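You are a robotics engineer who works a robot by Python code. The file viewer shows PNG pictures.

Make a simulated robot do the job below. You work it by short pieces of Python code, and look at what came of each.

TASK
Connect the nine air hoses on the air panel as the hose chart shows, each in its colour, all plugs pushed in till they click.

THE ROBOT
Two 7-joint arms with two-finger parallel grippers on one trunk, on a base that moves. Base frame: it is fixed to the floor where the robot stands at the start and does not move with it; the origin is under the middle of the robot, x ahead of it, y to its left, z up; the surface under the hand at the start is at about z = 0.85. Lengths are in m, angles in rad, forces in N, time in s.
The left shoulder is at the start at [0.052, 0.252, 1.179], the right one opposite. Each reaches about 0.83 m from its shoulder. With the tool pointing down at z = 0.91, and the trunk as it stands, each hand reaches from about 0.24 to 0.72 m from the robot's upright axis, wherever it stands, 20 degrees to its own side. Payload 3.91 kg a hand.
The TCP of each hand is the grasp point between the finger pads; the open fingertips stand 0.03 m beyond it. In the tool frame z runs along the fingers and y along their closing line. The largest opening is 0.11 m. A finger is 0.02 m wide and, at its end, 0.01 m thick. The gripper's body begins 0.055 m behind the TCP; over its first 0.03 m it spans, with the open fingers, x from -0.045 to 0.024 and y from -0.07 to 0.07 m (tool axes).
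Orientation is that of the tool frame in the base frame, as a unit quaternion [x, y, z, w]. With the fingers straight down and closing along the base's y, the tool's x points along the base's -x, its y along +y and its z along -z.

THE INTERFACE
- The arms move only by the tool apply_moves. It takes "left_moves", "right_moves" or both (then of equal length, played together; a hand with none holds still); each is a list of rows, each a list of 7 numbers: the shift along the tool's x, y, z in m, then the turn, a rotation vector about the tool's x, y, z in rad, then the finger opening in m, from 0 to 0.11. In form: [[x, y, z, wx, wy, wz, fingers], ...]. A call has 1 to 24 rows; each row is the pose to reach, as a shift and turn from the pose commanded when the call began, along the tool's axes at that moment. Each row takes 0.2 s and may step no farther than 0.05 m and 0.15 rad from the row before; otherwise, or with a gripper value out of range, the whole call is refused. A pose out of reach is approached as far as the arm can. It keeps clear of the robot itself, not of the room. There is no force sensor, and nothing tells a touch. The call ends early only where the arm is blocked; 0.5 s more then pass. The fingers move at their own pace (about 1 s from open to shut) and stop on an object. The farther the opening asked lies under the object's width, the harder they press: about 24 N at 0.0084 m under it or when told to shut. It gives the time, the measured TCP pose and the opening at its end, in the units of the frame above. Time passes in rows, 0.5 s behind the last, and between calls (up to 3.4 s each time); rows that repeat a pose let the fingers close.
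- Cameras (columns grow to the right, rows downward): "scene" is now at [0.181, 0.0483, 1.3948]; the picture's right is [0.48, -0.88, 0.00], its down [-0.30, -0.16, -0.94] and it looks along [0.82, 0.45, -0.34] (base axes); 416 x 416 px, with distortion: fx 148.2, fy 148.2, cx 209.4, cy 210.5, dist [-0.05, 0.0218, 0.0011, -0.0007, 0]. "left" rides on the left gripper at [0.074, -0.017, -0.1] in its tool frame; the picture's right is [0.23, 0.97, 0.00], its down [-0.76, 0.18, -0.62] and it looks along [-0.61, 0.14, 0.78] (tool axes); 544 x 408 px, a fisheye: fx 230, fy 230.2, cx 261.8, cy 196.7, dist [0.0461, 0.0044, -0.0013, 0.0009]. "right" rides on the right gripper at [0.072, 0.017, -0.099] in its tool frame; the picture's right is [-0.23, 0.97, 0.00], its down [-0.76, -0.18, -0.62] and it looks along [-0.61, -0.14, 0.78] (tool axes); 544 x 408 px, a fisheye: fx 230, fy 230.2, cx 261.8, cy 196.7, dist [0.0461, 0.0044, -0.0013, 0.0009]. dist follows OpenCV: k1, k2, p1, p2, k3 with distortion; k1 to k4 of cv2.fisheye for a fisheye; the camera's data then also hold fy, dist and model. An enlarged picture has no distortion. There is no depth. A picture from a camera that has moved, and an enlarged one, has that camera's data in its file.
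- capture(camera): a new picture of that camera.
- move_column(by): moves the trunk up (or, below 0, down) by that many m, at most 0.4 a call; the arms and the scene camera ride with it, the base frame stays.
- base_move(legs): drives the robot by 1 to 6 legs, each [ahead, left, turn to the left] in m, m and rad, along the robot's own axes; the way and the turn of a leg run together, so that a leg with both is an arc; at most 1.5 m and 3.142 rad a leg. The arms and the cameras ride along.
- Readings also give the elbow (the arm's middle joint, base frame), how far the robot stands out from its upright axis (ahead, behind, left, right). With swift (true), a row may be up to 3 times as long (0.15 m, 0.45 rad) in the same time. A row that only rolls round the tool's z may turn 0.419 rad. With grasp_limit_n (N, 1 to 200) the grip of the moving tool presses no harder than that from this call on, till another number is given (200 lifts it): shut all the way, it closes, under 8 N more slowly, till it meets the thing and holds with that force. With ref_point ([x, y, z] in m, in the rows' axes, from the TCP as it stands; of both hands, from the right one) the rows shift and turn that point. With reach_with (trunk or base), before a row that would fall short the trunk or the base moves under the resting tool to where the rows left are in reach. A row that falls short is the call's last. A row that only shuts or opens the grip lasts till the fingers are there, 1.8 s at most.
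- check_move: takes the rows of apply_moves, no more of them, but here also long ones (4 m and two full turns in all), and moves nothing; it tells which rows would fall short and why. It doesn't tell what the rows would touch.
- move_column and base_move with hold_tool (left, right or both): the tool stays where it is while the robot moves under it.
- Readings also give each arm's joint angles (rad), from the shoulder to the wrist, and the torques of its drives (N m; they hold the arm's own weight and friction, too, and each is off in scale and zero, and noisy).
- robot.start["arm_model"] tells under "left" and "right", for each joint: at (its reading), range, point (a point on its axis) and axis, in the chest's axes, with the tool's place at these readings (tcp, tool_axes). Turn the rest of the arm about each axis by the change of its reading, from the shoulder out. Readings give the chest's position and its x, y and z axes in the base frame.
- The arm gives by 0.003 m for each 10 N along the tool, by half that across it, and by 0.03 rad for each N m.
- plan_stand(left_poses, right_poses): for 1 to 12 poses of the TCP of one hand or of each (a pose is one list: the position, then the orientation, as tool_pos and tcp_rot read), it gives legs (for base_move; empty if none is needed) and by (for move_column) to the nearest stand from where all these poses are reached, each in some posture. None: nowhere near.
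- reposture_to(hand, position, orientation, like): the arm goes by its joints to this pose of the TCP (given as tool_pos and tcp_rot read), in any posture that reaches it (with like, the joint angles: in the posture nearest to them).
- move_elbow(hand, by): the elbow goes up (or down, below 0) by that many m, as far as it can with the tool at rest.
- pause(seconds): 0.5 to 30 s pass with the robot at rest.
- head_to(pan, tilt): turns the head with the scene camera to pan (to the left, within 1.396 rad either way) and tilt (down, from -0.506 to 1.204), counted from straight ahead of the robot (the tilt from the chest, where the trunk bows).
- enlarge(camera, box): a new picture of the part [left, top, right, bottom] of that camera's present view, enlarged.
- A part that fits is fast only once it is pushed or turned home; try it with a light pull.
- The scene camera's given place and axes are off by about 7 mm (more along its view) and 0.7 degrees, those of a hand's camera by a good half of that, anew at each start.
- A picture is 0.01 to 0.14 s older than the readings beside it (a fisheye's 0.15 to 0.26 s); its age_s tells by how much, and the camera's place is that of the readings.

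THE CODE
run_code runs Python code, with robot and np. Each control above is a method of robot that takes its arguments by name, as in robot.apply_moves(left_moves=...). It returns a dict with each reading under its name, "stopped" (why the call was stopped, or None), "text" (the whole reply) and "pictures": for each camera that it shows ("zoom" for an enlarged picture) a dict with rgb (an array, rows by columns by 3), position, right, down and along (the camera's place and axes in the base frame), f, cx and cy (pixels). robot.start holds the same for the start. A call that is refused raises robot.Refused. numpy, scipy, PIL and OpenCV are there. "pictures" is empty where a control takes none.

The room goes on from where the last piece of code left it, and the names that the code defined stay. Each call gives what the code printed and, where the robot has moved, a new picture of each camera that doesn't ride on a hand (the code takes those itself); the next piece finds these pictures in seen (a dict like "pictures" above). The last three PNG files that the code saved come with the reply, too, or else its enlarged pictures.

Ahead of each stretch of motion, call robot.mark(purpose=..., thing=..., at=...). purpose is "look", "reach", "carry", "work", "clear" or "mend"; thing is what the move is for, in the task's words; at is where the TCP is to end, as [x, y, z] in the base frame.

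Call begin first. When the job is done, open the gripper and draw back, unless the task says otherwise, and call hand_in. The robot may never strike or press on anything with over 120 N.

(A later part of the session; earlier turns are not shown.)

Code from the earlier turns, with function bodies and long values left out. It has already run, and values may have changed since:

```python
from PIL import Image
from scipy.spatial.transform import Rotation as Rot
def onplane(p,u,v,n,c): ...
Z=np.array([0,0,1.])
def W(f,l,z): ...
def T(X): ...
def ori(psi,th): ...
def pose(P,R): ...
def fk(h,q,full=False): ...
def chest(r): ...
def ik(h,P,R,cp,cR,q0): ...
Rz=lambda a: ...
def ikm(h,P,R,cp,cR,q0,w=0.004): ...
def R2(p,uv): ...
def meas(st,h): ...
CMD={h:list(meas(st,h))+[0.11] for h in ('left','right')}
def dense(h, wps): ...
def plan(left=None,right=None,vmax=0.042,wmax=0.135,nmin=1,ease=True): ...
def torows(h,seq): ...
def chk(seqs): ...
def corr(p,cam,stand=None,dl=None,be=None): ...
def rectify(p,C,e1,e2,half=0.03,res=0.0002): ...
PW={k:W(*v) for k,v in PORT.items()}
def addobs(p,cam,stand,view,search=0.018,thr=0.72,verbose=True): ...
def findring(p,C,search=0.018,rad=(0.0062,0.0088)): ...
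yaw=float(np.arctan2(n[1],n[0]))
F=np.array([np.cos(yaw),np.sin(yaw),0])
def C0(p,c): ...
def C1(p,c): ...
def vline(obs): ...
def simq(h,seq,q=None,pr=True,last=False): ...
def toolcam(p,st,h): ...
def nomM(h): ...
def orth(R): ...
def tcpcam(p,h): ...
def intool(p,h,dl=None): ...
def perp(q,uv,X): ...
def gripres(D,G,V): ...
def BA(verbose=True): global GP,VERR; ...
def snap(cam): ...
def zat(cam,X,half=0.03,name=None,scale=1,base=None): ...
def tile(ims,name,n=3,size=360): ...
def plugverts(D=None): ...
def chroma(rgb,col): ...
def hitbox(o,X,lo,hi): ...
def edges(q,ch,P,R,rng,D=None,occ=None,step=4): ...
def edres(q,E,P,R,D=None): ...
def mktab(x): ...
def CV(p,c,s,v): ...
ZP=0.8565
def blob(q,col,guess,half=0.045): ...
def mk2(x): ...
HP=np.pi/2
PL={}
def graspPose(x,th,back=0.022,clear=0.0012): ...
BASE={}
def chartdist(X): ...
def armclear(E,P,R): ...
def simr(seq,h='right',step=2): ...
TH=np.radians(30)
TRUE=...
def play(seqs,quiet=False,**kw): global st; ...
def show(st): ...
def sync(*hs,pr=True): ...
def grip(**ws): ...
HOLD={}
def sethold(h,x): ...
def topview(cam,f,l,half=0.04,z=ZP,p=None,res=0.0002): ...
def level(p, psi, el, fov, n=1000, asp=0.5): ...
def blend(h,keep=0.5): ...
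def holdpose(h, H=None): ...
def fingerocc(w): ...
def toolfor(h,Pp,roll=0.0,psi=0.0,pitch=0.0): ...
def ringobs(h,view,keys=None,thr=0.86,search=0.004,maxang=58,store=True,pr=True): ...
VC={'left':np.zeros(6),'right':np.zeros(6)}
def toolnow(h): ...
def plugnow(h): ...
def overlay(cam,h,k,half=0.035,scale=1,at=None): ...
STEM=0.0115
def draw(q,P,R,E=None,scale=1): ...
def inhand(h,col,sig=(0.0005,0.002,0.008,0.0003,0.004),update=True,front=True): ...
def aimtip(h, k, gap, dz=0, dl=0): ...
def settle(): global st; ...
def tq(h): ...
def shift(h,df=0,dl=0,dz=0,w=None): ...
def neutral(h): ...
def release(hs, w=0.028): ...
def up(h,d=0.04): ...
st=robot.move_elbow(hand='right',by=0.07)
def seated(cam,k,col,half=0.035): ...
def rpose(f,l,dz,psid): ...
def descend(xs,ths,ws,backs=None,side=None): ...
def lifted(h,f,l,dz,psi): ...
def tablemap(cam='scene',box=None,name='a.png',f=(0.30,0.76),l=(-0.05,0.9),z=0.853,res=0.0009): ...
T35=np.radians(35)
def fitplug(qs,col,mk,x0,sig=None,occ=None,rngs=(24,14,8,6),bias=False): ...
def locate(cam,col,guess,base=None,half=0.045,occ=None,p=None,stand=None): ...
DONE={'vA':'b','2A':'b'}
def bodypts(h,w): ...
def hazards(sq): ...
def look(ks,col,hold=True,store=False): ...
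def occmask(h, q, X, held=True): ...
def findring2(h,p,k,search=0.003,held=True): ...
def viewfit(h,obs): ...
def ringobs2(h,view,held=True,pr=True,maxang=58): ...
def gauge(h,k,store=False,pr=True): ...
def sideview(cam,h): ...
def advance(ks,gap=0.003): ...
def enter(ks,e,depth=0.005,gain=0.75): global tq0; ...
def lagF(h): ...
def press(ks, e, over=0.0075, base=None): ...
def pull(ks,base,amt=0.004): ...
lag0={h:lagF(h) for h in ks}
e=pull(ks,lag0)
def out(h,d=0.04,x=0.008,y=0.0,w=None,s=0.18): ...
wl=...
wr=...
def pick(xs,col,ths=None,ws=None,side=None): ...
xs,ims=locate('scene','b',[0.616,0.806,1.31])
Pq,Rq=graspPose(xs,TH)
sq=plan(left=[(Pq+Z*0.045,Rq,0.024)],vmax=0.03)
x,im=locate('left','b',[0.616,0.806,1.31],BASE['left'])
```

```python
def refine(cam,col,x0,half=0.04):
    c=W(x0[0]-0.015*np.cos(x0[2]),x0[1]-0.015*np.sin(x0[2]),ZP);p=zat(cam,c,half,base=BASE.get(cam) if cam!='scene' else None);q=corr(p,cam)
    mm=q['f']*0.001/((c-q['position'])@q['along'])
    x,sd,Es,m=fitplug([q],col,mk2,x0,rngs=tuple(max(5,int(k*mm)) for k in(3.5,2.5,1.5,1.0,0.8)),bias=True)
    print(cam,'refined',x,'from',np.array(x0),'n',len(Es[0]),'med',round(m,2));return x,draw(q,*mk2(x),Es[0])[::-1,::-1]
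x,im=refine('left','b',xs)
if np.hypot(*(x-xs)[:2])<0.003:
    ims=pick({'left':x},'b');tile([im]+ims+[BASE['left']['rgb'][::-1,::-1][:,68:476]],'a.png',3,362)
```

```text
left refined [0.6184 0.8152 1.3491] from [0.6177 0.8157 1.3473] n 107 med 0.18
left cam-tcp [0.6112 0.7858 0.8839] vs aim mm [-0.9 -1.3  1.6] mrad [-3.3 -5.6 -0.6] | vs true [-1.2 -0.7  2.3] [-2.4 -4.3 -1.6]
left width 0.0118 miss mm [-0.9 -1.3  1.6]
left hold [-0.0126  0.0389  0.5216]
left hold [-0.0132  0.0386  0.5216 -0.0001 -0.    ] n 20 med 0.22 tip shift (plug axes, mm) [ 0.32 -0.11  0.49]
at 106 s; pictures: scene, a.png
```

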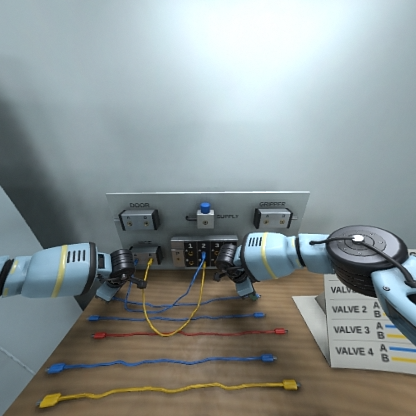

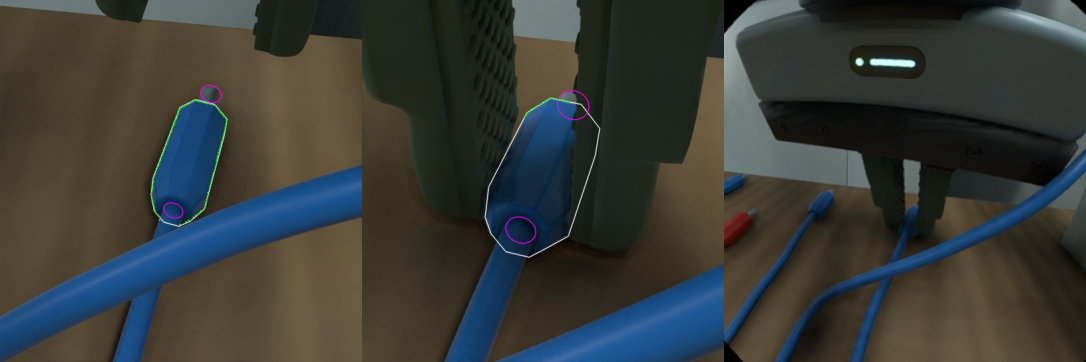

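```python
for h in('left','right'): blend(h,0.3);VC[h]=np.zeros(6)
wl=[toolfor('left',W(0.595,0.815,0.879),psi=1.42)+(0,0.18),toolfor('left',W(0.50,0.805,0.886),psi=1.62)+(0,0.6),toolfor('left',W(0.41,0.795,0.90),psi=1.65)+(0,1)]
wr=[toolfor('right',W(0.585,0.241,0.879),psi=-HP)+(0,0.18),toolfor('right',W(0.50,0.242,0.886),psi=-1.62)+(0,0.6),toolfor('right',W(0.41,0.245,0.90),psi=-1.65)+(0,1)]
sq=plan(left=wl,right=wr,vmax=0.025);r=chk(sq);hazards(sq);simr(sq['right'],step=6);simr(sq['left'],'left',6)
if 'every row' in r['text']:
    robot.mark(purpose='carry',thing='second blue hose out from under the loops',at=wr[-1][0].tolist())
    play(sq);sync();tablemap()
```

```text
12 rows: every row is in reach
left maxF 0.662@0 minz 0.860@0 plug 0.024@0 vA chart 0.523@11 rows 12
right maxF 0.659@0 minz 0.861@0 plug 0.041@0 2B chart 0.151@7 rows 12
[0.602 0.269 0.892] [ 2.05  0.17 -2.15  1.34 -1.56  1.52 -0.44] 0.0 [0.444 0.143 1.202] {'elbow': np.float64(0.152), 'fore': np.float64(0.13), 'hand': np.float64(0.223)}
[0.501 0.271 0.912] [ 2.15  0.27 -2.14  1.79 -1.53  1.55 -0.09] 0.0 [0.436 0.108 1.232] {'elbow': np.float64(0.174), 'fore': np.float64(0.149), 'hand': np.float64(0.191)}
[0.412 0.274 0.926] [ 2.19  0.29 -2.12  2.09 -1.49  1.56  0.2 ] 0.0 [0.432 0.101 1.245] {'elbow': np.float64(0.185), 'fore': np.float64(0.173), 'hand': np.float64(0.201)}
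[0.607 0.786 0.891] [ 2.04  0.75 -2.09  1.63 -1.93  1.46 -0.78] 0.0 [0.388 0.886 1.192] 
[0.501 0.774 0.913] [ 2.09  0.89 -2.09  2.   -1.86  1.65 -0.36] 0.0 [0.357 0.921 1.202] 
[0.412 0.764 0.927] [ 2.11  0.99 -2.1   2.32 -1.85  1.74 -0.13] 0.0 [0.33  0.944 1.203] 
t 108.8 stopped: None
left tcp [0.4111 0.7656 0.9274] w 0.0118 elbow [0.333 0.944 1.199] q [ 2.13  1.   -2.1   2.33 -1.84  1.75 -0.13] 
right tcp [0.4129 0.2753 0.9254] w 0.012 elbow [0.432 0.101 1.241] q [ 2.19  0.29 -2.11  2.1  -1.48  1.57  0.21] {'elbow': np.float64(0.182), 'fore': np.float64(0.171), 'hand': np.float64(0.202)}
left cam-tcp [0.4122 0.765  0.9264] vs aim mm [-0.1  0.6 -0.5] mrad [2.1 4.1 7.8] | vs true [-0.5  0.5 -0. ] [1.4 2.8 7.3]
right cam-tcp [0.4126 0.2722 0.926 ] vs aim mm [ 0.2 -1.5 -0.4] mrad [2.4 1.  4.2] | vs true [-0.4 -1.6 -0.3] [2.5 1.  4.6]
at 109 s; pictures: scene, a.png
```

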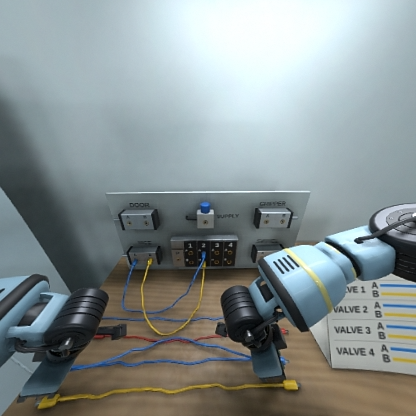

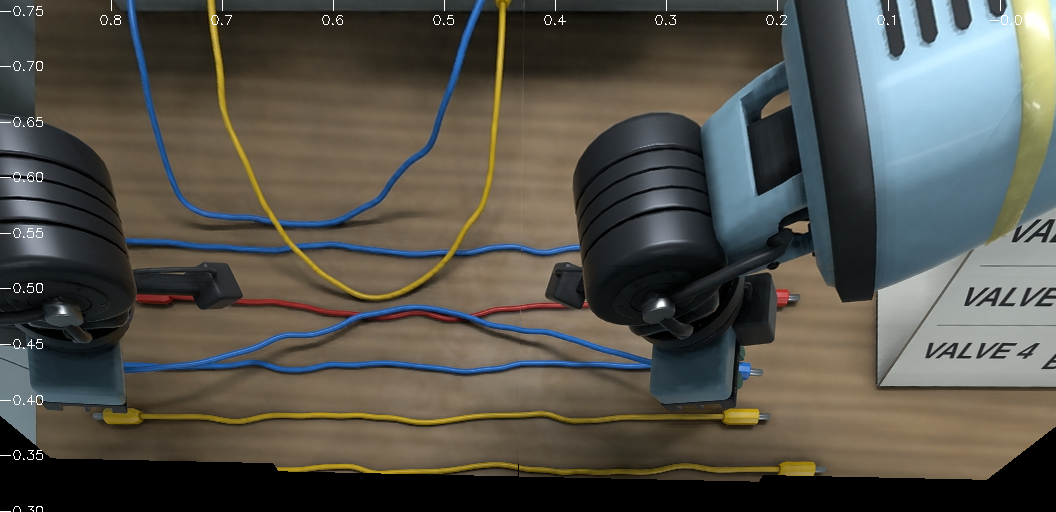

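```python
zat('scene',W(0.485,0.53,0.855),0.09,'a.png',2)
for h in('left','right'): blend(h,0.3)
RL=np.radians(-15)
wl=[toolfor('left',W(0.405,0.775,0.97),psi=1.5)+(0,0.13),toolfor('left',W(0.50,0.58,1.09),psi=0.8)+(0,0.5),toolfor('left',W(0.635,0.42,1.05),psi=0.15)+(0,0.82),toolfor('left',PW['3A']-F*0.028)+(0,1)]
wr=[toolfor('right',W(0.405,0.255,0.97),psi=-1.5)+(0,0.13),toolfor('right',W(0.51,0.25,1.07),psi=-0.75,roll=RL*0.5)+(0,0.5),toolfor('right',W(0.635,0.22,1.02),psi=-0.15,roll=RL)+(0,0.82),toolfor('right',PW['sA']-F*0.028,roll=RL)+(0,1)]
sq=plan(left=wl,right=wr);r=chk(sq);hazards(sq);simr(sq['right'],step=2);simr(sq['left'],'left',4)
def apart(sq):
    out=[]
    for (P,R,w),(Q,S_,v) in zip(sq['left'],sq['right']):
        A=np.vstack([P+bodypts('left',0.013)@R.T]);B=Q+bodypts('right',0.013)@S_.T;wa=P-R[:,2]*0.19;wb=Q-S_[:,2]*0.19
        out.append((round(np.linalg.norm(A[:,None]-B[None],axis=2).min(),3),round(np.linalg.norm(wa-wb),3)))
    print('hands apart',min(o[0] for o in out),'wrists',min(o[1] for o in out))
    if 'left' in HOLD:
        d=[np.linalg.norm((P+R@(holdpose('left')[0]-0.03*holdpose('left')[1][:,0]))-(Q+S_@(holdpose('right')[0]-0.03*holdpose('right')[1][:,0]))) for (P,R,w),(Q,S_,v) in zip(sq['left'],sq['right'])];print('hose chord max',round(max(d),3))
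apart(sq)
```

```text
21 rows: every row is in reach
left maxF 0.675@20 minz 0.913@0 plug 0.026@20 2A chart 0.233@18 rows 21
right maxF 0.677@20 minz 0.913@0 plug 0.161@20 2A chart 0.079@16 rows 21
[0.409 0.277 0.944] [ 2.23  0.3  -2.08  2.13 -1.45  1.59  0.2 ] 0.0 [0.432 0.1   1.254] {'elbow': np.float64(0.192), 'fore': np.float64(0.181), 'hand': np.float64(0.208)}
[0.404 0.283 0.984] [ 2.3   0.3  -2.01  2.18 -1.39  1.63  0.14] 0.0 [0.424 0.1   1.281] {'elbow': np.float64(0.216), 'fore': np.float64(0.206), 'hand': np.float64(0.224)}
[0.407 0.283 1.02 ] [ 2.37  0.32 -1.95  2.21 -1.36  1.68 -0.02] 0.0 [0.415 0.095 1.303] {'elbow': np.float64(0.24), 'fore': np.float64(0.228), 'hand': np.float64(0.233)}
[0.428 0.281 1.058] [ 2.44  0.36 -1.89  2.19 -1.37  1.74 -0.3 ] 0.0 [0.403 0.082 1.321] {'elbow': np.float64(0.262), 'fore': np.float64(0.247), 'hand': np.float64(0.232)}
[0.463 0.276 1.088] [ 2.47  0.41 -1.86  2.13 -1.43  1.76 -0.65] 0.0 [0.392 0.066 1.33 ] {'elbow': np.float64(0.275), 'fore': np.float64(0.255), 'hand': np.float64(0.221)}
[0.501 0.271 1.095] [ 2.47  0.45 -1.87  2.08 -1.54  1.72 -0.98] 0.0 [0.389 0.054 1.327] {'elbow': np.float64(0.275), 'fore': np.float64(0.248), 'hand': np.float64(0.203)}
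[0.544 0.256 1.082] [ 2.44  0.49 -1.92  2.02 -1.68  1.64 -1.29] 0.0 [0.388 0.04  1.315] {'elbow': np.float64(0.266), 'fore': np.float64(0.224), 'hand': np.float64(0.173)}
[0.587 0.239 1.06 ] [ 2.4   0.54 -1.98  1.95 -1.81  1.51 -1.57] 0.0 [0.389 0.026 1.298] {'elbow': np.float64(0.254), 'fore': np.float64(0.19), 'hand': np.float64(0.148)}
[0.618 0.228 1.036] [ 2.35  0.56 -2.02  1.88 -1.9   1.39 -1.76] 0.0 [0.391 0.019 1.282] {'elbow': np.float64(0.241), 'fore': np.float64(0.159), 'hand': np.float64(0.139)}
[0.639 0.22  1.005] [ 2.29  0.56 -2.06  1.82 -1.97  1.3  -1.84] 0.0 [0.396 0.017 1.264] {'elbow': np.float64(0.225), 'fore': np.float64(0.13), 'hand': np.float64(0.14)}
[0.653 0.215 0.977] [ 2.23  0.56 -2.08  1.77 -2.02  1.22 -1.89] 0.0 [0.4   0.017 1.248] {'elbow': np.float64(0.211), 'fore': np.float64(0.107), 'hand': np.float64(0.139)}
[0.409 0.762 0.944] [ 2.17  1.01 -2.09  2.37 -1.81  1.77 -0.15] 0.0 [0.327 0.946 1.208] 
[0.405 0.725 1.024] [ 2.33  0.94 -1.95  2.47 -1.62  1.86 -0.26] 0.0 [0.337 0.93  1.251] 
[0.453 0.606 1.106] [ 2.43  0.58 -1.74  2.26 -1.47  1.85 -0.55] 0.0 [0.392 0.834 1.311] 
[0.535 0.481 1.106] [ 2.36  0.29 -1.72  1.91 -1.66  1.69 -1.05] 0.0 [0.429 0.742 1.306] 
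[0.616 0.409 1.068] [ 2.24  0.15 -1.76  1.59 -1.82  1.43 -1.53] 0.0 [0.446 0.695 1.27 ] 
[0.651 0.394 1.01 ] [ 2.13  0.1  -1.82  1.45 -1.9   1.27 -1.68] 0.0 [0.455 0.68  1.231] 
hands apart 0.023 wrists 0.11
hose chord max 0.485
at 109 s; pictures: scene, a.png
```

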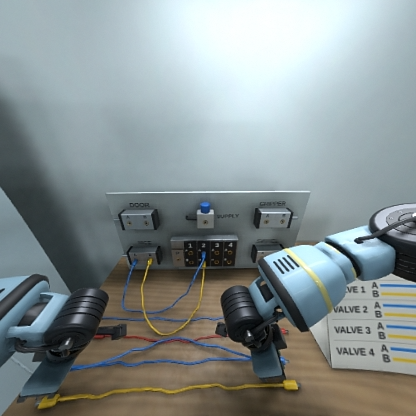

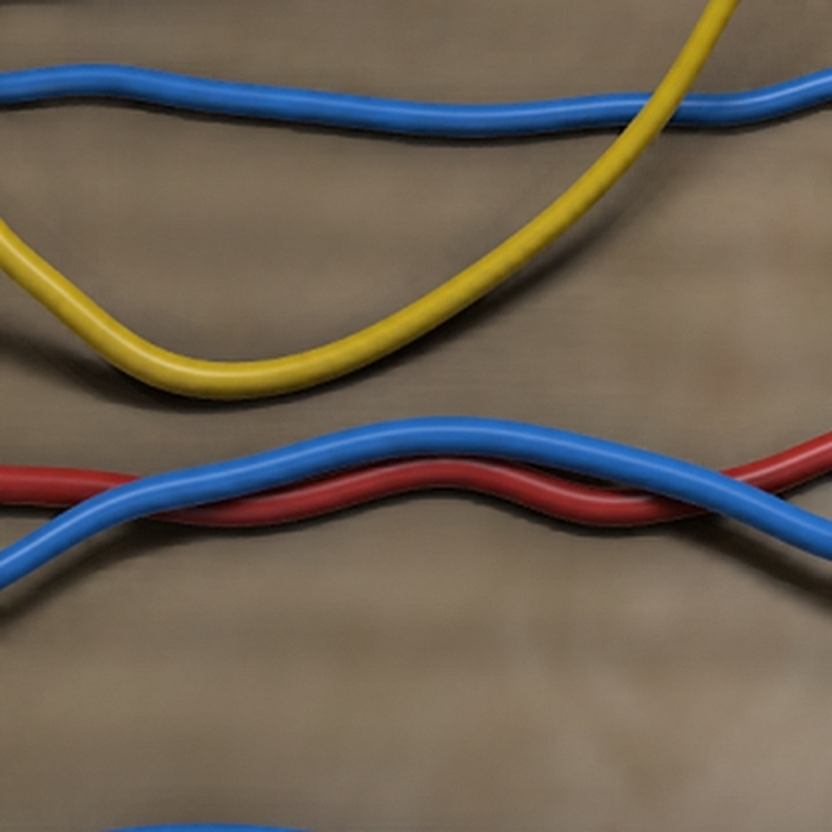

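```python
RLl=np.radians(-10)
wl=[toolfor('left',W(0.405,0.775,0.97),psi=1.45)+(0,0.13),toolfor('left',W(0.51,0.61,1.09),psi=0.6)+(0,0.5),toolfor('left',W(0.635,0.44,1.05),psi=0.0,roll=RLl)+(0,0.8),toolfor('left',PW['3A']-F*0.028,roll=RLl)+(0,1)]
wr=[toolfor('right',W(0.405,0.255,0.97),psi=-1.45)+(0,0.13),toolfor('right',W(0.52,0.245,1.07),psi=-0.55,roll=RL*0.5)+(0,0.5),toolfor('right',W(0.64,0.22,1.02),psi=-0.05,roll=RL)+(0,0.8),toolfor('right',PW['sA']-F*0.028,roll=RL)+(0,1)]
sq=plan(left=wl,right=wr);r=chk(sq);hazards(sq);simr(sq['right'],step=4);apart(sq)
if 'every row' in r['text']:
    robot.mark(purpose='carry',thing='blue hose to valve 3 A and SWIVEL A',at=wr[-1][0].tolist())
    play(sq);settle();sync();ks={'left':'3A','right':'sA'};look(ks,'b',store=True)
```

```text
23 rows: every row is in reach
left maxF 0.675@22 minz 0.911@0 plug 0.025@22 2A chart 0.247@22 rows 23
right maxF 0.677@22 minz 0.911@0 plug 0.161@22 2A chart 0.074@17 rows 23
[0.409 0.276 0.942] [ 2.22  0.29 -2.08  2.13 -1.46  1.59  0.19] 0.0 [0.432 0.101 1.254] {'elbow': np.float64(0.191), 'fore': np.float64(0.18), 'hand': np.float64(0.207)}
[0.404 0.283 1.012] [ 2.36  0.31 -1.96  2.23 -1.39  1.67 -0.01] 0.0 [0.417 0.097 1.3  ] {'elbow': np.float64(0.236), 'fore': np.float64(0.226), 'hand': np.float64(0.233)}
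[0.451 0.273 1.078] [ 2.48  0.42 -1.88  2.21 -1.47  1.73 -0.63] 0.0 [0.391 0.062 1.33 ] {'elbow': np.float64(0.276), 'fore': np.float64(0.256), 'hand': np.float64(0.222)}
[0.527 0.255 1.091] [ 2.47  0.54 -1.91  2.1  -1.68  1.61 -1.3 ] 0.0 [0.378 0.026 1.321] {'elbow': np.float64(0.277), 'fore': np.float64(0.236), 'hand': np.float64(0.176)}
[0.607 0.23  1.049] [ 2.38  0.59 -2.01  1.93 -1.89  1.39 -1.78] 0.0 [0.383 0.011 1.29 ] {'elbow': np.float64(0.251), 'fore': np.float64(0.171), 'hand': np.float64(0.136)}
[0.644 0.218 1.   ] [ 2.28  0.57 -2.06  1.81 -1.98  1.26 -1.88] 0.0 [0.395 0.015 1.26 ] {'elbow': np.float64(0.223), 'fore': np.float64(0.123), 'hand': np.float64(0.138)}
[0.653 0.215 0.977] [ 2.23  0.56 -2.08  1.77 -2.02  1.22 -1.89] 0.0 [0.4   0.017 1.248] {'elbow': np.float64(0.211), 'fore': np.float64(0.107), 'hand': np.float64(0.139)}
hands apart 0.057 wrists 0.173
hose chord max 0.485
t 113.9 stopped: None
left tcp [0.6503 0.3992 1.0105] w 0.0118 elbow [0.451 0.711 1.216] q [ 2.07  0.2  -1.78  1.53 -1.95  1.15 -1.62] 
right tcp [0.6529 0.2156 0.975 ] w 0.012 elbow [0.399 0.019 1.243] q [ 2.19  0.57 -2.05  1.76 -2.05  1.24 -1.9 ] {'elbow': np.float64(0.209), 'fore': np.float64(0.106), 'hand': np.float64(0.14)}
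left cam-tcp [0.6496 0.397  1.0094] vs aim mm [-1.7 -1.9 -0. ] mrad [ 4.2  2.9 -2. ] | vs true [-1.  -1.2 -0.4] [4.6 3.7 0.2]
right cam-tcp [0.6546 0.2152 0.9761] vs aim mm [ 1.5 -0.1 -1.4] mrad [-5.3  0.8 -1.9] | vs true [ 1.5 -0.3 -1.6] [-4.6  1.1 -0.5]
left hold [-0.0132  0.0386  0.5215  0.     -0.    ] n 18 med 0.1 tip shift (plug axes, mm) [-0.01  0.16  0.  ]
left lv29 P 0.95/1.00(0.1,-0.1) 1A 0.96/0.96(-0.0,-0.0) 1B 0.97/0.60(0.1,-0.0) 3A 0.98/0.19(-0.0,0.2) 4A 0.97/1.00(-0.0,0.1) 4B 0.96/1.00(-0.1,-0.1) sA 0.95/1.00(0.2,0.1)
left 3A tip-port mm [-17.28   0.15  -0.31] face gap 28.78 dir [ 1.    -0.003 -0.003] n 7 viewcorr [ 1.6  0.8  1.1 -0.3 -0.4  2.3]
right hold [-0.0117  0.0373  0.5246 -0.0001  0.    ] n 18 med 0.09 tip shift (plug axes, mm) [-0.05 -0.   -0.02]
right rv30 3A 0.96/1.00(-0.0,-0.0) 3B 0.95/1.00(0.0,-0.1) 4B 0.96/1.00(0.0,-0.1) sA 0.96/0.27(-0.1,-0.2) sB 0.96/1.00(0.0,0.0)
right sA tip-port mm [-15.53   0.35  -0.65] face gap 27.03 dir [ 1.    -0.002 -0.   ] n 5 viewcorr [ 0.4  0.5 -0.8 -0.1  0.2  0.8]
at 114 s; pictures: scene, a.png
```

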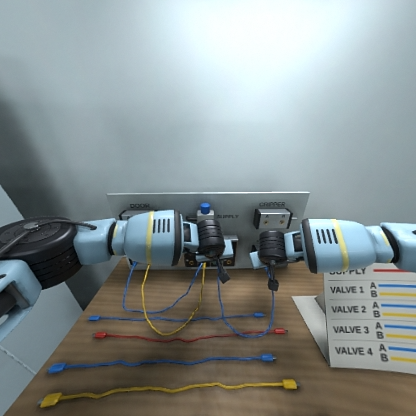

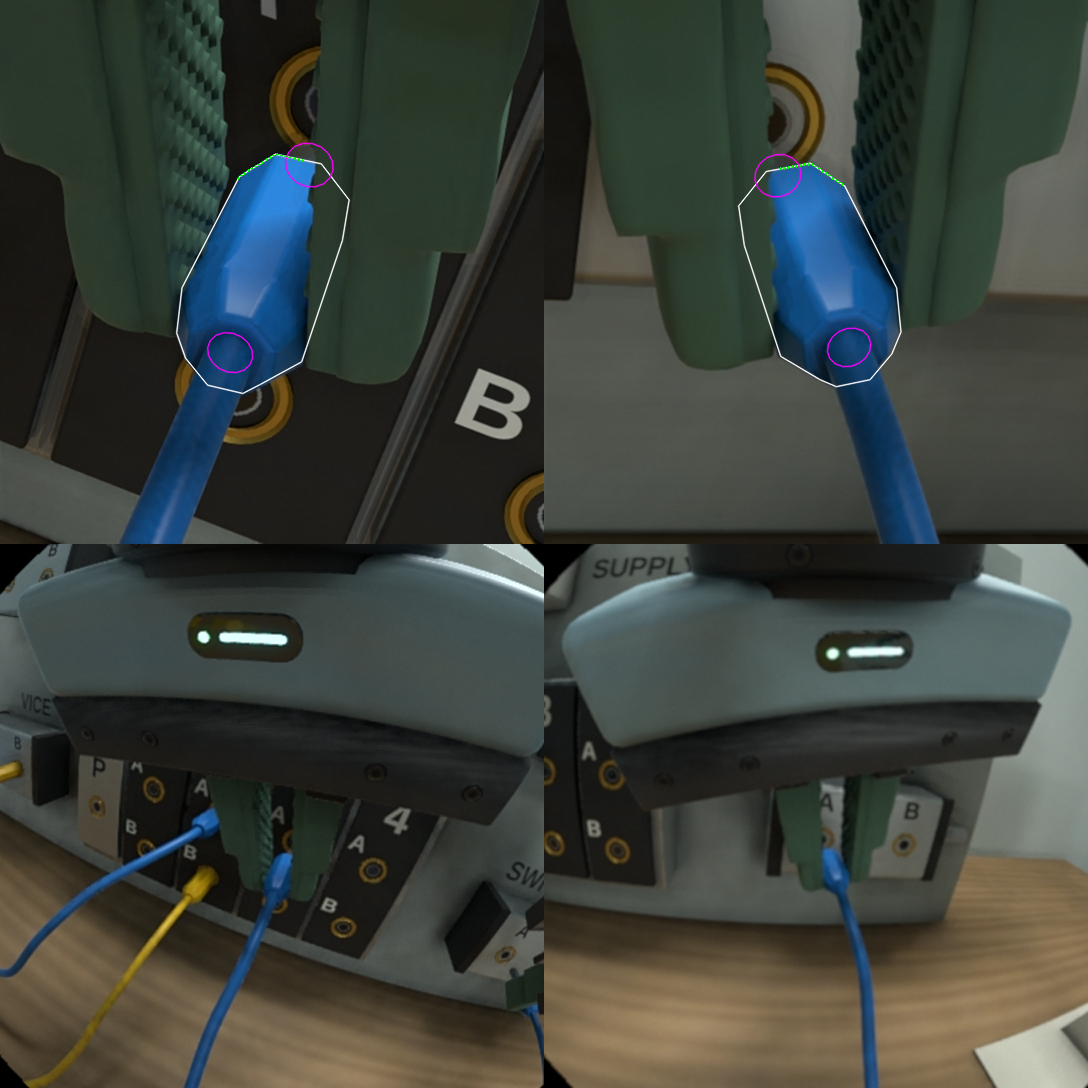

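```python
def insert(ks,name='b.png'):
    global lag0,e
    e=advance(ks);lag0={h:lagF(h) for h in ks};ims=[]
    if any(np.hypot(*e[h][1:])>0.002 for h in ks): print('OFF AXIS');tile([overlay(h,h,k,0.025) for h,k in ks.items()],name,2,544);return False
    e=enter(ks,e)
    if not all(e[h][0]>0.0021 for h in ks): print('NOT ENTERED');tile([overlay(h,h,k,0.025) for h,k in ks.items()],name,2,544);return False
    return finish(ks,name)
def finish(ks,name='b.png'):
    global e
    e=press(ks,e,0.009,lag0);home=dict(e);ims=[overlay(h,h,k,0.02) for h,k in ks.items()]
    if not all(e[h][0]>STEM-0.0011 for h in ks): print('NOT HOME');tile(ims,name,2,544);return False
    e=pull(ks,lag0);ims+=[overlay(h,h,k,0.02) for h,k in ks.items()];tile(ims,name,len(ims),544 if len(ims)<3 else 360)
    print('came out by mm',{h:round((home[h][0]-e[h][0])*1000,2) for h in ks});return True
ok=insert(ks)
```

```text
left lv31 P 0.95/1.00(0.1,-0.1) 1A 0.96/1.00(-0.1,-0.0) 1B 0.96/0.66(0.1,-0.0) 3A 0.97/0.17(0.0,0.0) 3B 0.98/0.40(-0.2,0.0) 4A 0.97/1.00(-0.0,0.1) 4B 0.96/1.00(-0.0,0.1)
left 3A tip-port mm [-2.25  0.14  0.48] face gap 13.75 dir [ 1.    -0.002 -0.002] n 7 viewcorr [ 0.2  1.   1.  -0.3 -0.4  1.5]
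right rv32 3B 0.95/1.00(0.0,0.0) 4A 0.96/0.48(0.1,-0.0) 4B 0.96/1.00(-0.0,-0.0) sA 0.96/0.17(-0.2,-0.0) sB 0.96/1.00(0.0,0.1)
right sA tip-port mm [-3.41  1.06  1.29] face gap 14.91 dir [ 1.    -0.001  0.001] n 5 viewcorr [-0.2 -0.1  0.4  0.2 -0.2  0.9]
left 3A tip-port mm [ 3.35  0.21 -0.39] face gap 8.15 dir [ 1.    -0.004 -0.006] n 6 viewcorr [ 0.2  0.5 -0.1 -0.2 -0.3  3.6]
right sA tip-port mm [ 4.15 -0.16 -0.44] face gap 7.35 dir [ 1.    -0.001 -0.004] n 4 viewcorr [-0.4  0.8 -1.3  0.  -0.   0.8]
force {'left': array([ 2.5, -0.2,  1.8]), 'right': array([ 5.3,  0.2, -0.9])}
left 3A tip-port mm [13.62  0.08 -0.59] face gap -2.13 dir [ 1.    -0.003 -0.021] n 6 viewcorr [-0.7  0.3 -0.6 -0.1 -0.8  3.8]
right sA tip-port mm [13.   -0.31 -0.51] face gap -1.5 dir [ 1.    -0.008 -0.018] n 4 viewcorr [ 0.9 -0.2 -0.9  0.2  0.2  0.8]
force {'left': array([15.2, -3.5,  3.9]), 'right': array([21.2,  3.6, -0.9])} lag mm {'left': np.float64(6.2), 'right': np.float64(7.4)}
left 3A tip-port mm [13.63  0.09 -0.46] face gap -2.13 dir [ 1.    -0.004 -0.003] n 6 viewcorr [ 0.1  0.3 -0.2  0.1 -0.6  2.6]
right sA tip-port mm [13.11 -0.39 -0.45] face gap -1.61 dir [1.    0.003 0.003] n 4 viewcorr [ 0.9  1.1 -0.9 -0.2 -0.   0.6]
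force {'left': array([-2.1,  2.4,  2.5]), 'right': array([-2.7, -0.8,  1. ])} lag mm {'left': np.float64(-3.4), 'right': np.float64(-3.0)}
came out by mm {'left': np.float64(-0.01), 'right': np.float64(-0.12)}
at 120 s; pictures: scene, b.png
```

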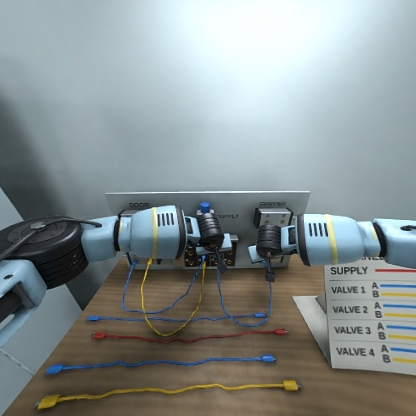

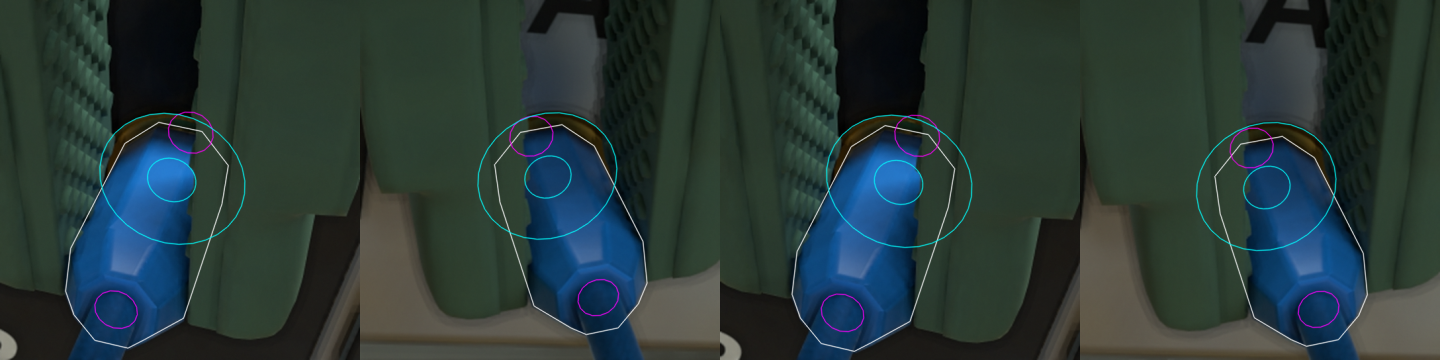

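```python
print(HOLD, TH, T35, HP)
for h in ('left','right'): print(h,T(CMD[h][0]),st[h+'_joint angles'],st[h+'_width'])
print(list(st.keys()))
```

```text
{'left': array([-0.0132,  0.0386,  0.5215,  0.    , -0.    ]), 'right': array([-0.0117,  0.0373,  0.5246, -0.0001,  0.    ])} 0.5235987755982988 0.6108652381980153 1.5707963267948966
left [0.6817 0.3987 1.0088] [2.079, 0.169, -1.784, 1.403, -1.899, 1.107, -1.717] 0.0118
right [0.6829 0.2136 0.9758] [2.194, 0.527, -2.056, 1.646, -2.007, 1.19, -1.965] 0.012
['stopped', 'text', 'time', 'left_tool_pos', 'left_tcp_rot', 'left_width', 'left_joint angles', 'left_joint torques', 'left_elbow', 'right_tool_pos', 'right_tcp_rot', 'right_width', 'right_joint angles', 'right_joint torques', 'right_elbow', 'trunk travel left (down, up)', 'robot x, y, heading', 'stands out', 'chest position', 'chest axes', 'head pan, tilt', 'pictures']
at 120 s; pictures: none, as the robot has not moved
```

```python
DONE['3A']='b';DONE['sA']='b'
p=snap('scene');Image.fromarray(p['rgb']).resize((1040,1040),Image.LANCZOS).save('b.png')
tablemap()
```

```text
at 120 s; pictures: b.png, a.png
```

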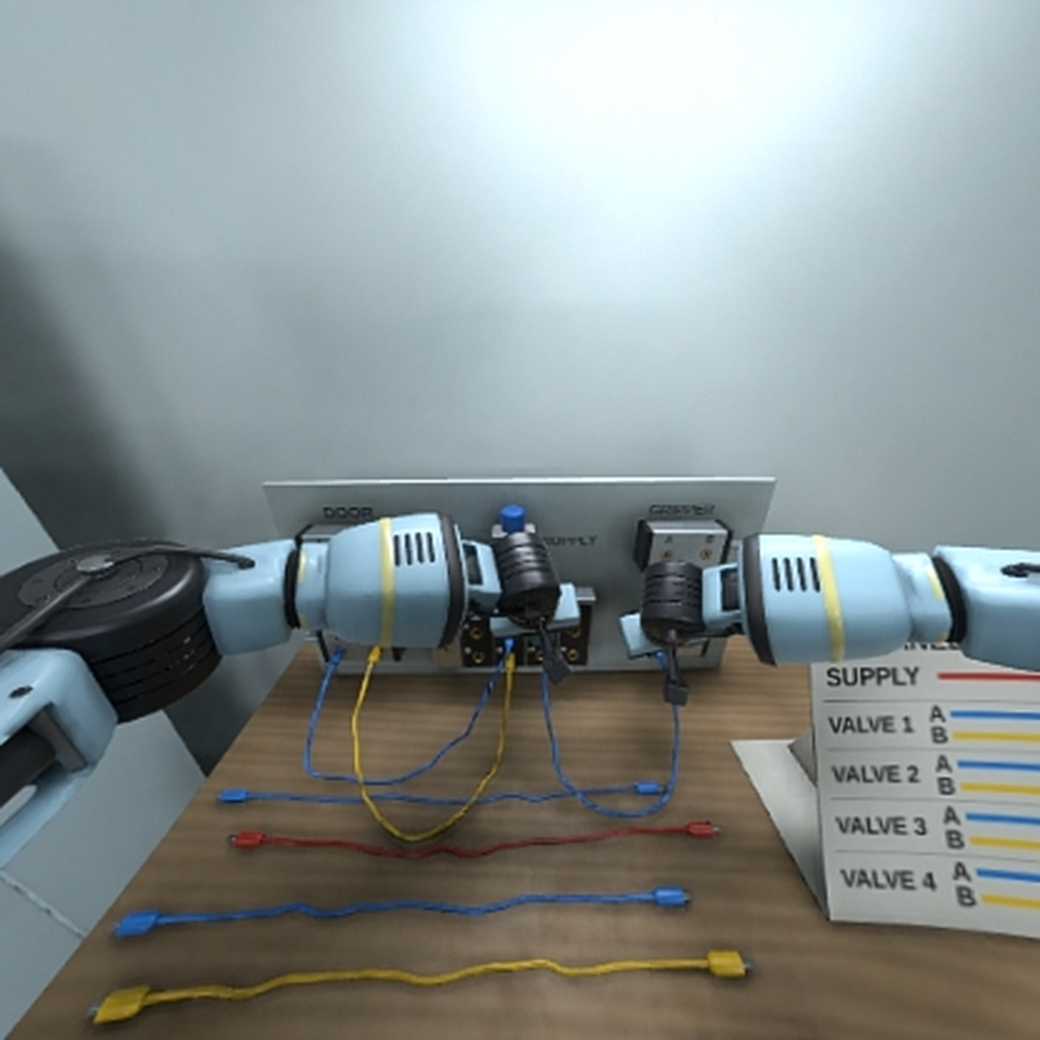

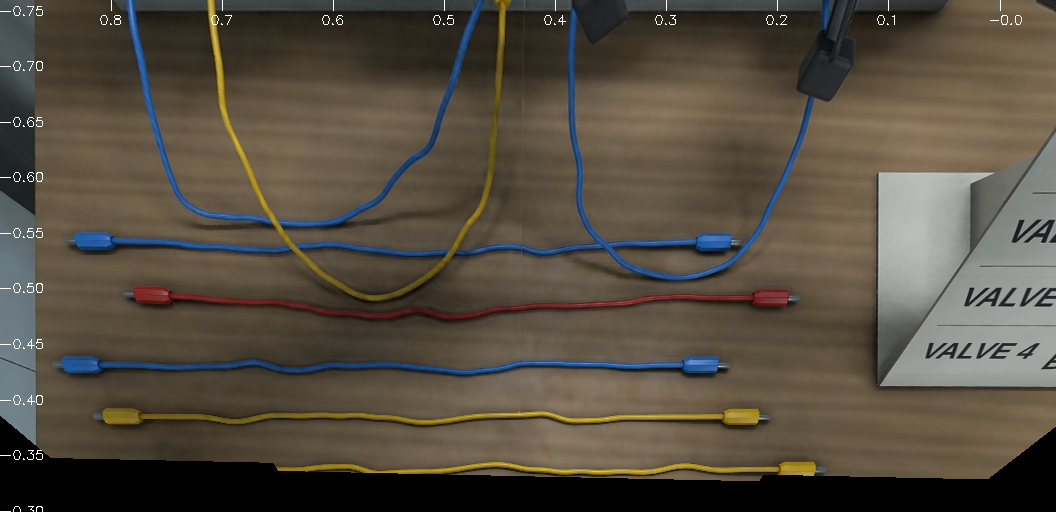

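```python
def nomhold(th):
    x=np.array([0.5,0.5,HP]);P,R=graspPose(x,th,back=0.0225,clear=0.0013);Pp,Rp=mk2(x);t=R.T@(Pp-P);d=R.T@Rp[:,0]
    return np.array([t[0],t[2],np.arctan2(d[2],-d[0])])
print(nomhold(TH),nomhold(T35))
SAVE=dict(HOLD)
HOLD['left']=nomhold(T35);HOLD['right']=nomhold(TH)
D=np.radians
for r in (-40,-27,20,30,40):
    P,R=toolfor('left',PW['3B'],D(r));print('left roll',r,T(P).round(3));hazards({'left':[(P,R,0.012)]});simr([(P,R,0)],'left')
for r in (-25,-15,0):
    P,R=toolfor('right',PW['sB'],D(r));print('right roll',r,T(P).round(3));hazards({'right':[(P,R,0.012)]});simr([(P,R,0)],'right')
for rl,rr in((30,-15),(30,-25),(40,-25),(-27,-25)):
    apart({'left':[toolfor('left',PW['3B'],D(rl))+(0,)],'right':[toolfor('right',PW['sB'],D(rr))+(0,)]})
HOLD.update(SAVE)
print(robot.start['arm_model']['left'])
print(T(st['left_elbow']),T(st['right_elbow']))
```

```text
[-0.0121  0.0367  0.5236] [-0.0114  0.0386  0.6109]
left roll -40 [0.679 0.41  0.952]
left maxF 0.704@0 minz 0.917@0 plug 0.005@0 3A chart 0.293@0 rows 1
[0.679 0.41  0.952] [ 1.74  0.42 -1.61  1.6  -2.35  0.7  -1.4 ] 0.0 [0.435 0.785 1.114] 
left roll -27 [0.679 0.406 0.955]
left maxF 0.704@0 minz 0.920@0 plug -0.002@0 3A chart 0.279@0 rows 1
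[0.679 0.406 0.955] [ 1.88  0.33 -1.73  1.56 -2.25  0.86 -1.44] 0.0 [0.45  0.754 1.153] 
left roll 20 [0.679 0.386 0.957]
left maxF 0.704@0 minz 0.922@0 plug -0.001@0 3A chart 0.220@0 rows 1
[0.679 0.386 0.957] [ 2.05 -0.15 -2.    1.14 -1.98  1.38 -1.81] 0.0 [0.448 0.598 1.202] 
left roll 30 [0.679 0.382 0.955]
left maxF 0.704@0 minz 0.919@0 plug -0.001@0 3A chart 0.209@0 rows 1
[0.679 0.382 0.955] [ 2.03 -0.26 -2.05  1.   -1.98  1.47 -1.93] 0.0 [0.437 0.563 1.191] 
left roll 40 [0.679 0.378 0.952]
left maxF 0.704@0 minz 0.917@0 plug 0.005@0 3A chart 0.200@0 rows 1
[0.679 0.378 0.952] [ 1.98 -0.38 -2.11  0.82 -2.    1.56 -2.06] 0.0 [0.422 0.53  1.173] 
right roll -25 [0.681 0.159 0.975]
right maxF 0.705@0 minz 0.940@0 plug 0.027@0 sA chart 0.083@0 rows 1
[0.681 0.159 0.975] [ 2.23  0.57 -2.14  1.66 -2.07  1.25 -2.03] 0.0 [0.4   0.014 1.246] {'elbow': np.float64(0.21), 'fore': np.float64(0.079), 'hand': np.float64(0.114)}
right roll -15 [0.681 0.155 0.977]
right maxF 0.705@0 minz 0.942@0 plug 0.030@0 sA chart 0.067@0 rows 1
[0.681 0.155 0.977] [ 2.22  0.66 -2.08  1.68 -2.02  1.14 -2.06] 0.0 [ 0.385 -0.012  1.24 ] {'elbow': np.float64(0.219), 'fore': np.float64(0.064), 'hand': np.float64(0.089)}
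right roll 0 [0.681 0.148 0.978]
right maxF 0.705@0 minz 0.947@0 plug 0.032@0 sA chart 0.041@0 rows 1
[0.681 0.148 0.978] [ 2.18  0.8  -2.    1.68 -1.9   0.96 -2.13] 0.0 [ 0.361 -0.046  1.225] {'elbow': np.float64(0.232), 'fore': np.float64(0.04), 'hand': np.float64(0.05)}
hands apart 0.06 wrists 0.117
hose chord max 0.246
hands apart 0.042 wrists 0.084
hose chord max 0.246
hands apart 0.027 wrists 0.074
hose chord max 0.246
hands apart 0.123 wrists 0.25
hose chord max 0.246
{'at': [0.62291, 2.24153, 0.63478, 2.1691, -0.50562, 1.75894, -2.27888], 'range': [[-1.15192, 2.96706], [-0.40143, 2.56563], [-2.56563, 2.56563], [0.03491, 2.51327], [-2.86234, 2.86234], [-2.00713, 2.00713], [-3.00197, 3.00197]], 'point': [[0.02, 0.182, 0.0], [0.02, 0.252, 0.0], [-0.0162, 0.3302, 0.0504], [-0.0892, 0.5016, 0.1934], [-0.0405, 0.4415, 0.2611], [0.0682, 0.2857, 0.3479], [0.0891, 0.2857, 0.297]], 'axis': [[0.0, -1.0, 0.0], [0.8122, 0.0, 0.5834], [0.3626, -0.7834, -0.5048], [0.8496, 0.5005, -0.1663], [-0.5207, 0.7458, -0.4156], [0.7026, 0.6508, 0.2877], [-0.379, 0.0002, 0.9254]], 'slides': [False, False, False, False, False, False, False], 'tcp': [0.1402, 0.2857, 0.1721], 'tool_axes': [[-0.9254, -0.0006, -0.379], [-0.0005, 1.0, -0.0004], [0.379, -0.0002, -0.9254]]}
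[0.4569 0.7034 1.2186] [0.408  0.03   1.2419]
at 120 s; pictures: none, as the robot has not moved
```

```python
HOLD['left']=nomhold(D(39))
for r in (35,40,45):
    P,R=toolfor('left',PW['3B'],D(r));print('left roll',r,T(P).round(3));hazards({'left':[(P,R,0.012)]});hazards({'left':[(P,R,0.024)]});simr([(P,R,0)],'left')
HOLD.update(SAVE)
robot.mark(purpose='clear',thing='blue hose plugs in VALVE 3 A and SWIVEL A',at=up('right').tolist())
release(['left','right'],0.026)
T38=D(38)
xs={'left':PL['Y2','left'],'right':PL['Y2','right']};ths={'left':T38,'right':TH}
g={h:graspPose(xs[h],ths[h]) for h in xs}
a={}
for h,mid in (('left',W(0.50,0.60,1.05)),('right',W(0.52,0.25,1.05))):
    P,R=g[h];Rm=Rot.from_rotvec(0.55*Rot.from_matrix(R@CMD[h][1].T).as_rotvec()).as_matrix()@CMD[h][1]
    a[h]=out(h,d=0.045,s=0.2)+[(mid,Rm,0.024,0.56),(P+Z*0.045,R,0.024,1)]
sq=plan(**a);chk(sq);hazards(sq);apart(sq);simr(sq['right'],'right',3);simr(sq['left'],'left',3)
```

```text
left roll 35 [0.676 0.38  0.953]
left maxF 0.703@0 minz 0.918@0 plug 0.002@0 3A chart 0.210@0 rows 1
left maxF 0.703@0 minz 0.915@0 plug -0.002@0 3A chart 0.210@0 rows 1
[0.676 0.38  0.953] [ 2.03 -0.3  -2.11  1.01 -2.03  1.5  -1.92] 0.0 [0.434 0.554 1.189] 
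left roll 40 [0.676 0.378 0.952]
left maxF 0.703@0 minz 0.917@0 plug 0.005@0 3A chart 0.207@0 rows 1
left maxF 0.703@0 minz 0.914@0 plug -0.001@0 3A chart 0.207@0 rows 1
[0.676 0.378 0.952] [ 2.   -0.35 -2.13  0.93 -2.04  1.54 -1.99] 0.0 [0.427 0.538 1.18 ] 
left roll 45 [0.676 0.377 0.95 ]
left maxF 0.703@0 minz 0.917@0 plug 0.008@0 3A chart 0.205@0 rows 1
left maxF 0.703@0 minz 0.912@0 plug 0.002@0 3A chart 0.205@0 rows 1
[0.676 0.377 0.95 ] [ 1.94 -0.38 -2.1   0.84 -2.13  1.61 -2.08] 0.0 [0.421 0.528 1.162] 
26 rows: every row is in reach
left maxF 0.702@0 minz 0.896@25 plug 0.006@0 3A chart 0.248@6 rows 26
right maxF 0.703@0 minz 0.896@25 plug 0.006@1 sA chart 0.087@7 rows 26
hands apart 0.051 wrists 0.147
hose chord max 0.521
[0.679 0.215 0.98 ] [ 2.2   0.53 -2.05  1.65 -2.    1.2  -1.97] 0.0 [0.406 0.028 1.242] {'elbow': np.float64(0.203), 'fore': np.float64(0.1), 'hand': np.float64(0.145)}
[0.668 0.219 0.993] [ 2.23  0.54 -2.04  1.7  -1.99  1.23 -1.95] 0.0 [0.402 0.024 1.251] {'elbow': np.float64(0.212), 'fore': np.float64(0.111), 'hand': np.float64(0.144)}
[0.647 0.225 1.015] [ 2.28  0.55 -2.03  1.78 -1.96  1.31 -1.86] 0.0 [0.397 0.022 1.265] {'elbow': np.float64(0.224), 'fore': np.float64(0.134), 'hand': np.float64(0.144)}
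[0.601 0.236 1.034] [ 2.32  0.52 -1.99  1.89 -1.88  1.51 -1.46] 0.0 [0.398 0.033 1.279] {'elbow': np.float64(0.233), 'fore': np.float64(0.169), 'hand': np.float64(0.148)}
[0.542 0.247 1.048] [ 2.35  0.47 -1.95  2.   -1.73  1.69 -1.02] 0.0 [0.401 0.047 1.291] {'elbow': np.float64(0.24), 'fore': np.float64(0.199), 'hand': np.float64(0.165)}
[0.492 0.253 1.045] [ 2.35  0.45 -1.92  2.08 -1.6   1.77 -0.64] 0.0 [0.404 0.055 1.292] {'elbow': np.float64(0.239), 'fore': np.float64(0.21), 'hand': np.float64(0.182)}
[0.45  0.255 1.017] [ 2.3   0.43 -1.94  2.17 -1.54  1.77 -0.3 ] 0.0 [0.411 0.061 1.279] {'elbow': np.float64(0.224), 'fore': np.float64(0.204), 'hand': np.float64(0.192)}
[0.415 0.254 0.977] [ 2.22  0.41 -1.98  2.22 -1.54  1.73 -0.02] 0.0 [0.42  0.065 1.254] {'elbow': np.float64(0.2), 'fore': np.float64(0.188), 'hand': np.float64(0.194)}
[0.389 0.251 0.938] [ 2.13  0.4  -2.03  2.25 -1.58  1.68  0.19] 0.0 [0.425 0.067 1.226] {'elbow': np.float64(0.178), 'fore': np.float64(0.171), 'hand': np.float64(0.191)}
[0.383 0.25  0.927] [ 2.11  0.4  -2.04  2.26 -1.6   1.67  0.24] 0.0 [0.427 0.067 1.218] {'elbow': np.float64(0.172), 'fore': np.float64(0.166), 'hand': np.float64(0.19)}
[0.678 0.399 1.013] [ 2.08  0.17 -1.78  1.41 -1.9   1.11 -1.71] 0.0 [0.454 0.704 1.22 ] 
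[0.667 0.401 1.026] [ 2.11  0.19 -1.77  1.47 -1.89  1.14 -1.68] 0.0 [0.453 0.712 1.229] 
[0.645 0.407 1.045] [ 2.16  0.21 -1.76  1.56 -1.88  1.21 -1.58] 0.0 [0.449 0.719 1.245] 
[0.591 0.468 1.048] [ 2.23  0.31 -1.8   1.83 -1.89  1.45 -1.16] 0.0 [0.44  0.75  1.266] 
[0.523 0.567 1.05 ] [ 2.3   0.5  -1.84  2.13 -1.8   1.67 -0.79] 0.0 [0.416 0.81  1.279] 
[0.474 0.637 1.044] [ 2.33  0.63 -1.89  2.3  -1.72  1.8  -0.52] 0.0 [0.395 0.851 1.278] 
[0.435 0.691 1.014] [ 2.3   0.75 -1.98  2.41 -1.73  1.85 -0.31] 0.0 [0.377 0.886 1.259] 
[0.407 0.733 0.973] [ 2.22  0.85 -2.09  2.45 -1.81  1.86 -0.16] 0.0 [0.362 0.912 1.231] 
[0.389 0.761 0.936] [ 2.14  0.92 -2.17  2.43 -1.88  1.85 -0.06] 0.0 [0.349 0.927 1.208] 
[0.385 0.768 0.926] [ 2.12  0.93 -2.19  2.42 -1.9   1.84 -0.04] 0.0 [0.346 0.931 1.202]
at 121 s; pictures: scene
```

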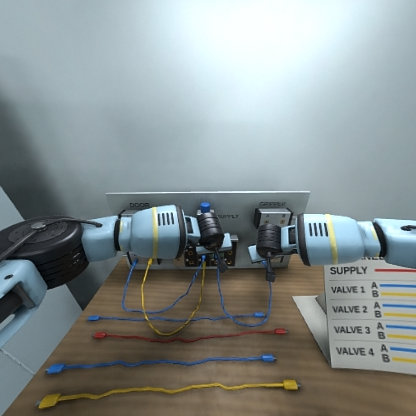

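```python
robot.mark(purpose='reach',thing='both plugs of a yellow hose',at=(g['left'][0]+Z*0.045).tolist())
play(sq);settle();sync()
ims=[];X={}
for h in xs:
    X[h],im=refine(h,'y',xs[h]);ims.append(im)
ims+=[BASE[h]['rgb'][::-1,::-1][:,68:476] for h in xs]
tile(ims,'a.png',2,544);tablemap(name='b.png')
```

```text
t 127.4 stopped: None
left tcp [0.3838 0.7693 0.9263] w 0.025 elbow [0.354 0.92  1.22 ] q [ 2.23  0.88 -2.31  2.43 -1.87  1.77 -0.  ] 
right tcp [0.3826 0.2525 0.9256] w 0.0241 elbow [0.429 0.075 1.229] q [ 2.16  0.38 -2.09  2.26 -1.57  1.62  0.24] {'elbow': np.float64(0.177), 'fore': np.float64(0.169), 'hand': np.float64(0.192)}
left cam-tcp [0.3831 0.7677 0.9269] vs aim mm [-1.6 -0.6  0.9] mrad [-1.1 -0.8 -0.7] | vs true [-1.6 -0.6  0.9] [-1.1 -0.8 -0.7]
right cam-tcp [0.3809 0.2499 0.927 ] vs aim mm [-2.  -0.6 -0.2] mrad [ 3.4 -1.   2.6] | vs true [-2.  -0.6 -0.2] [ 3.4 -1.   2.6]
left refined [0.3848 0.8009 1.5674] from [0.3847 0.8009 1.5679] n 102 med 0.2
right refined [ 0.3828  0.2205 -1.5698] from [ 0.3832  0.2221 -1.5635] n 104 med 0.27
at 128 s; pictures: scene, a.png, b.png
```

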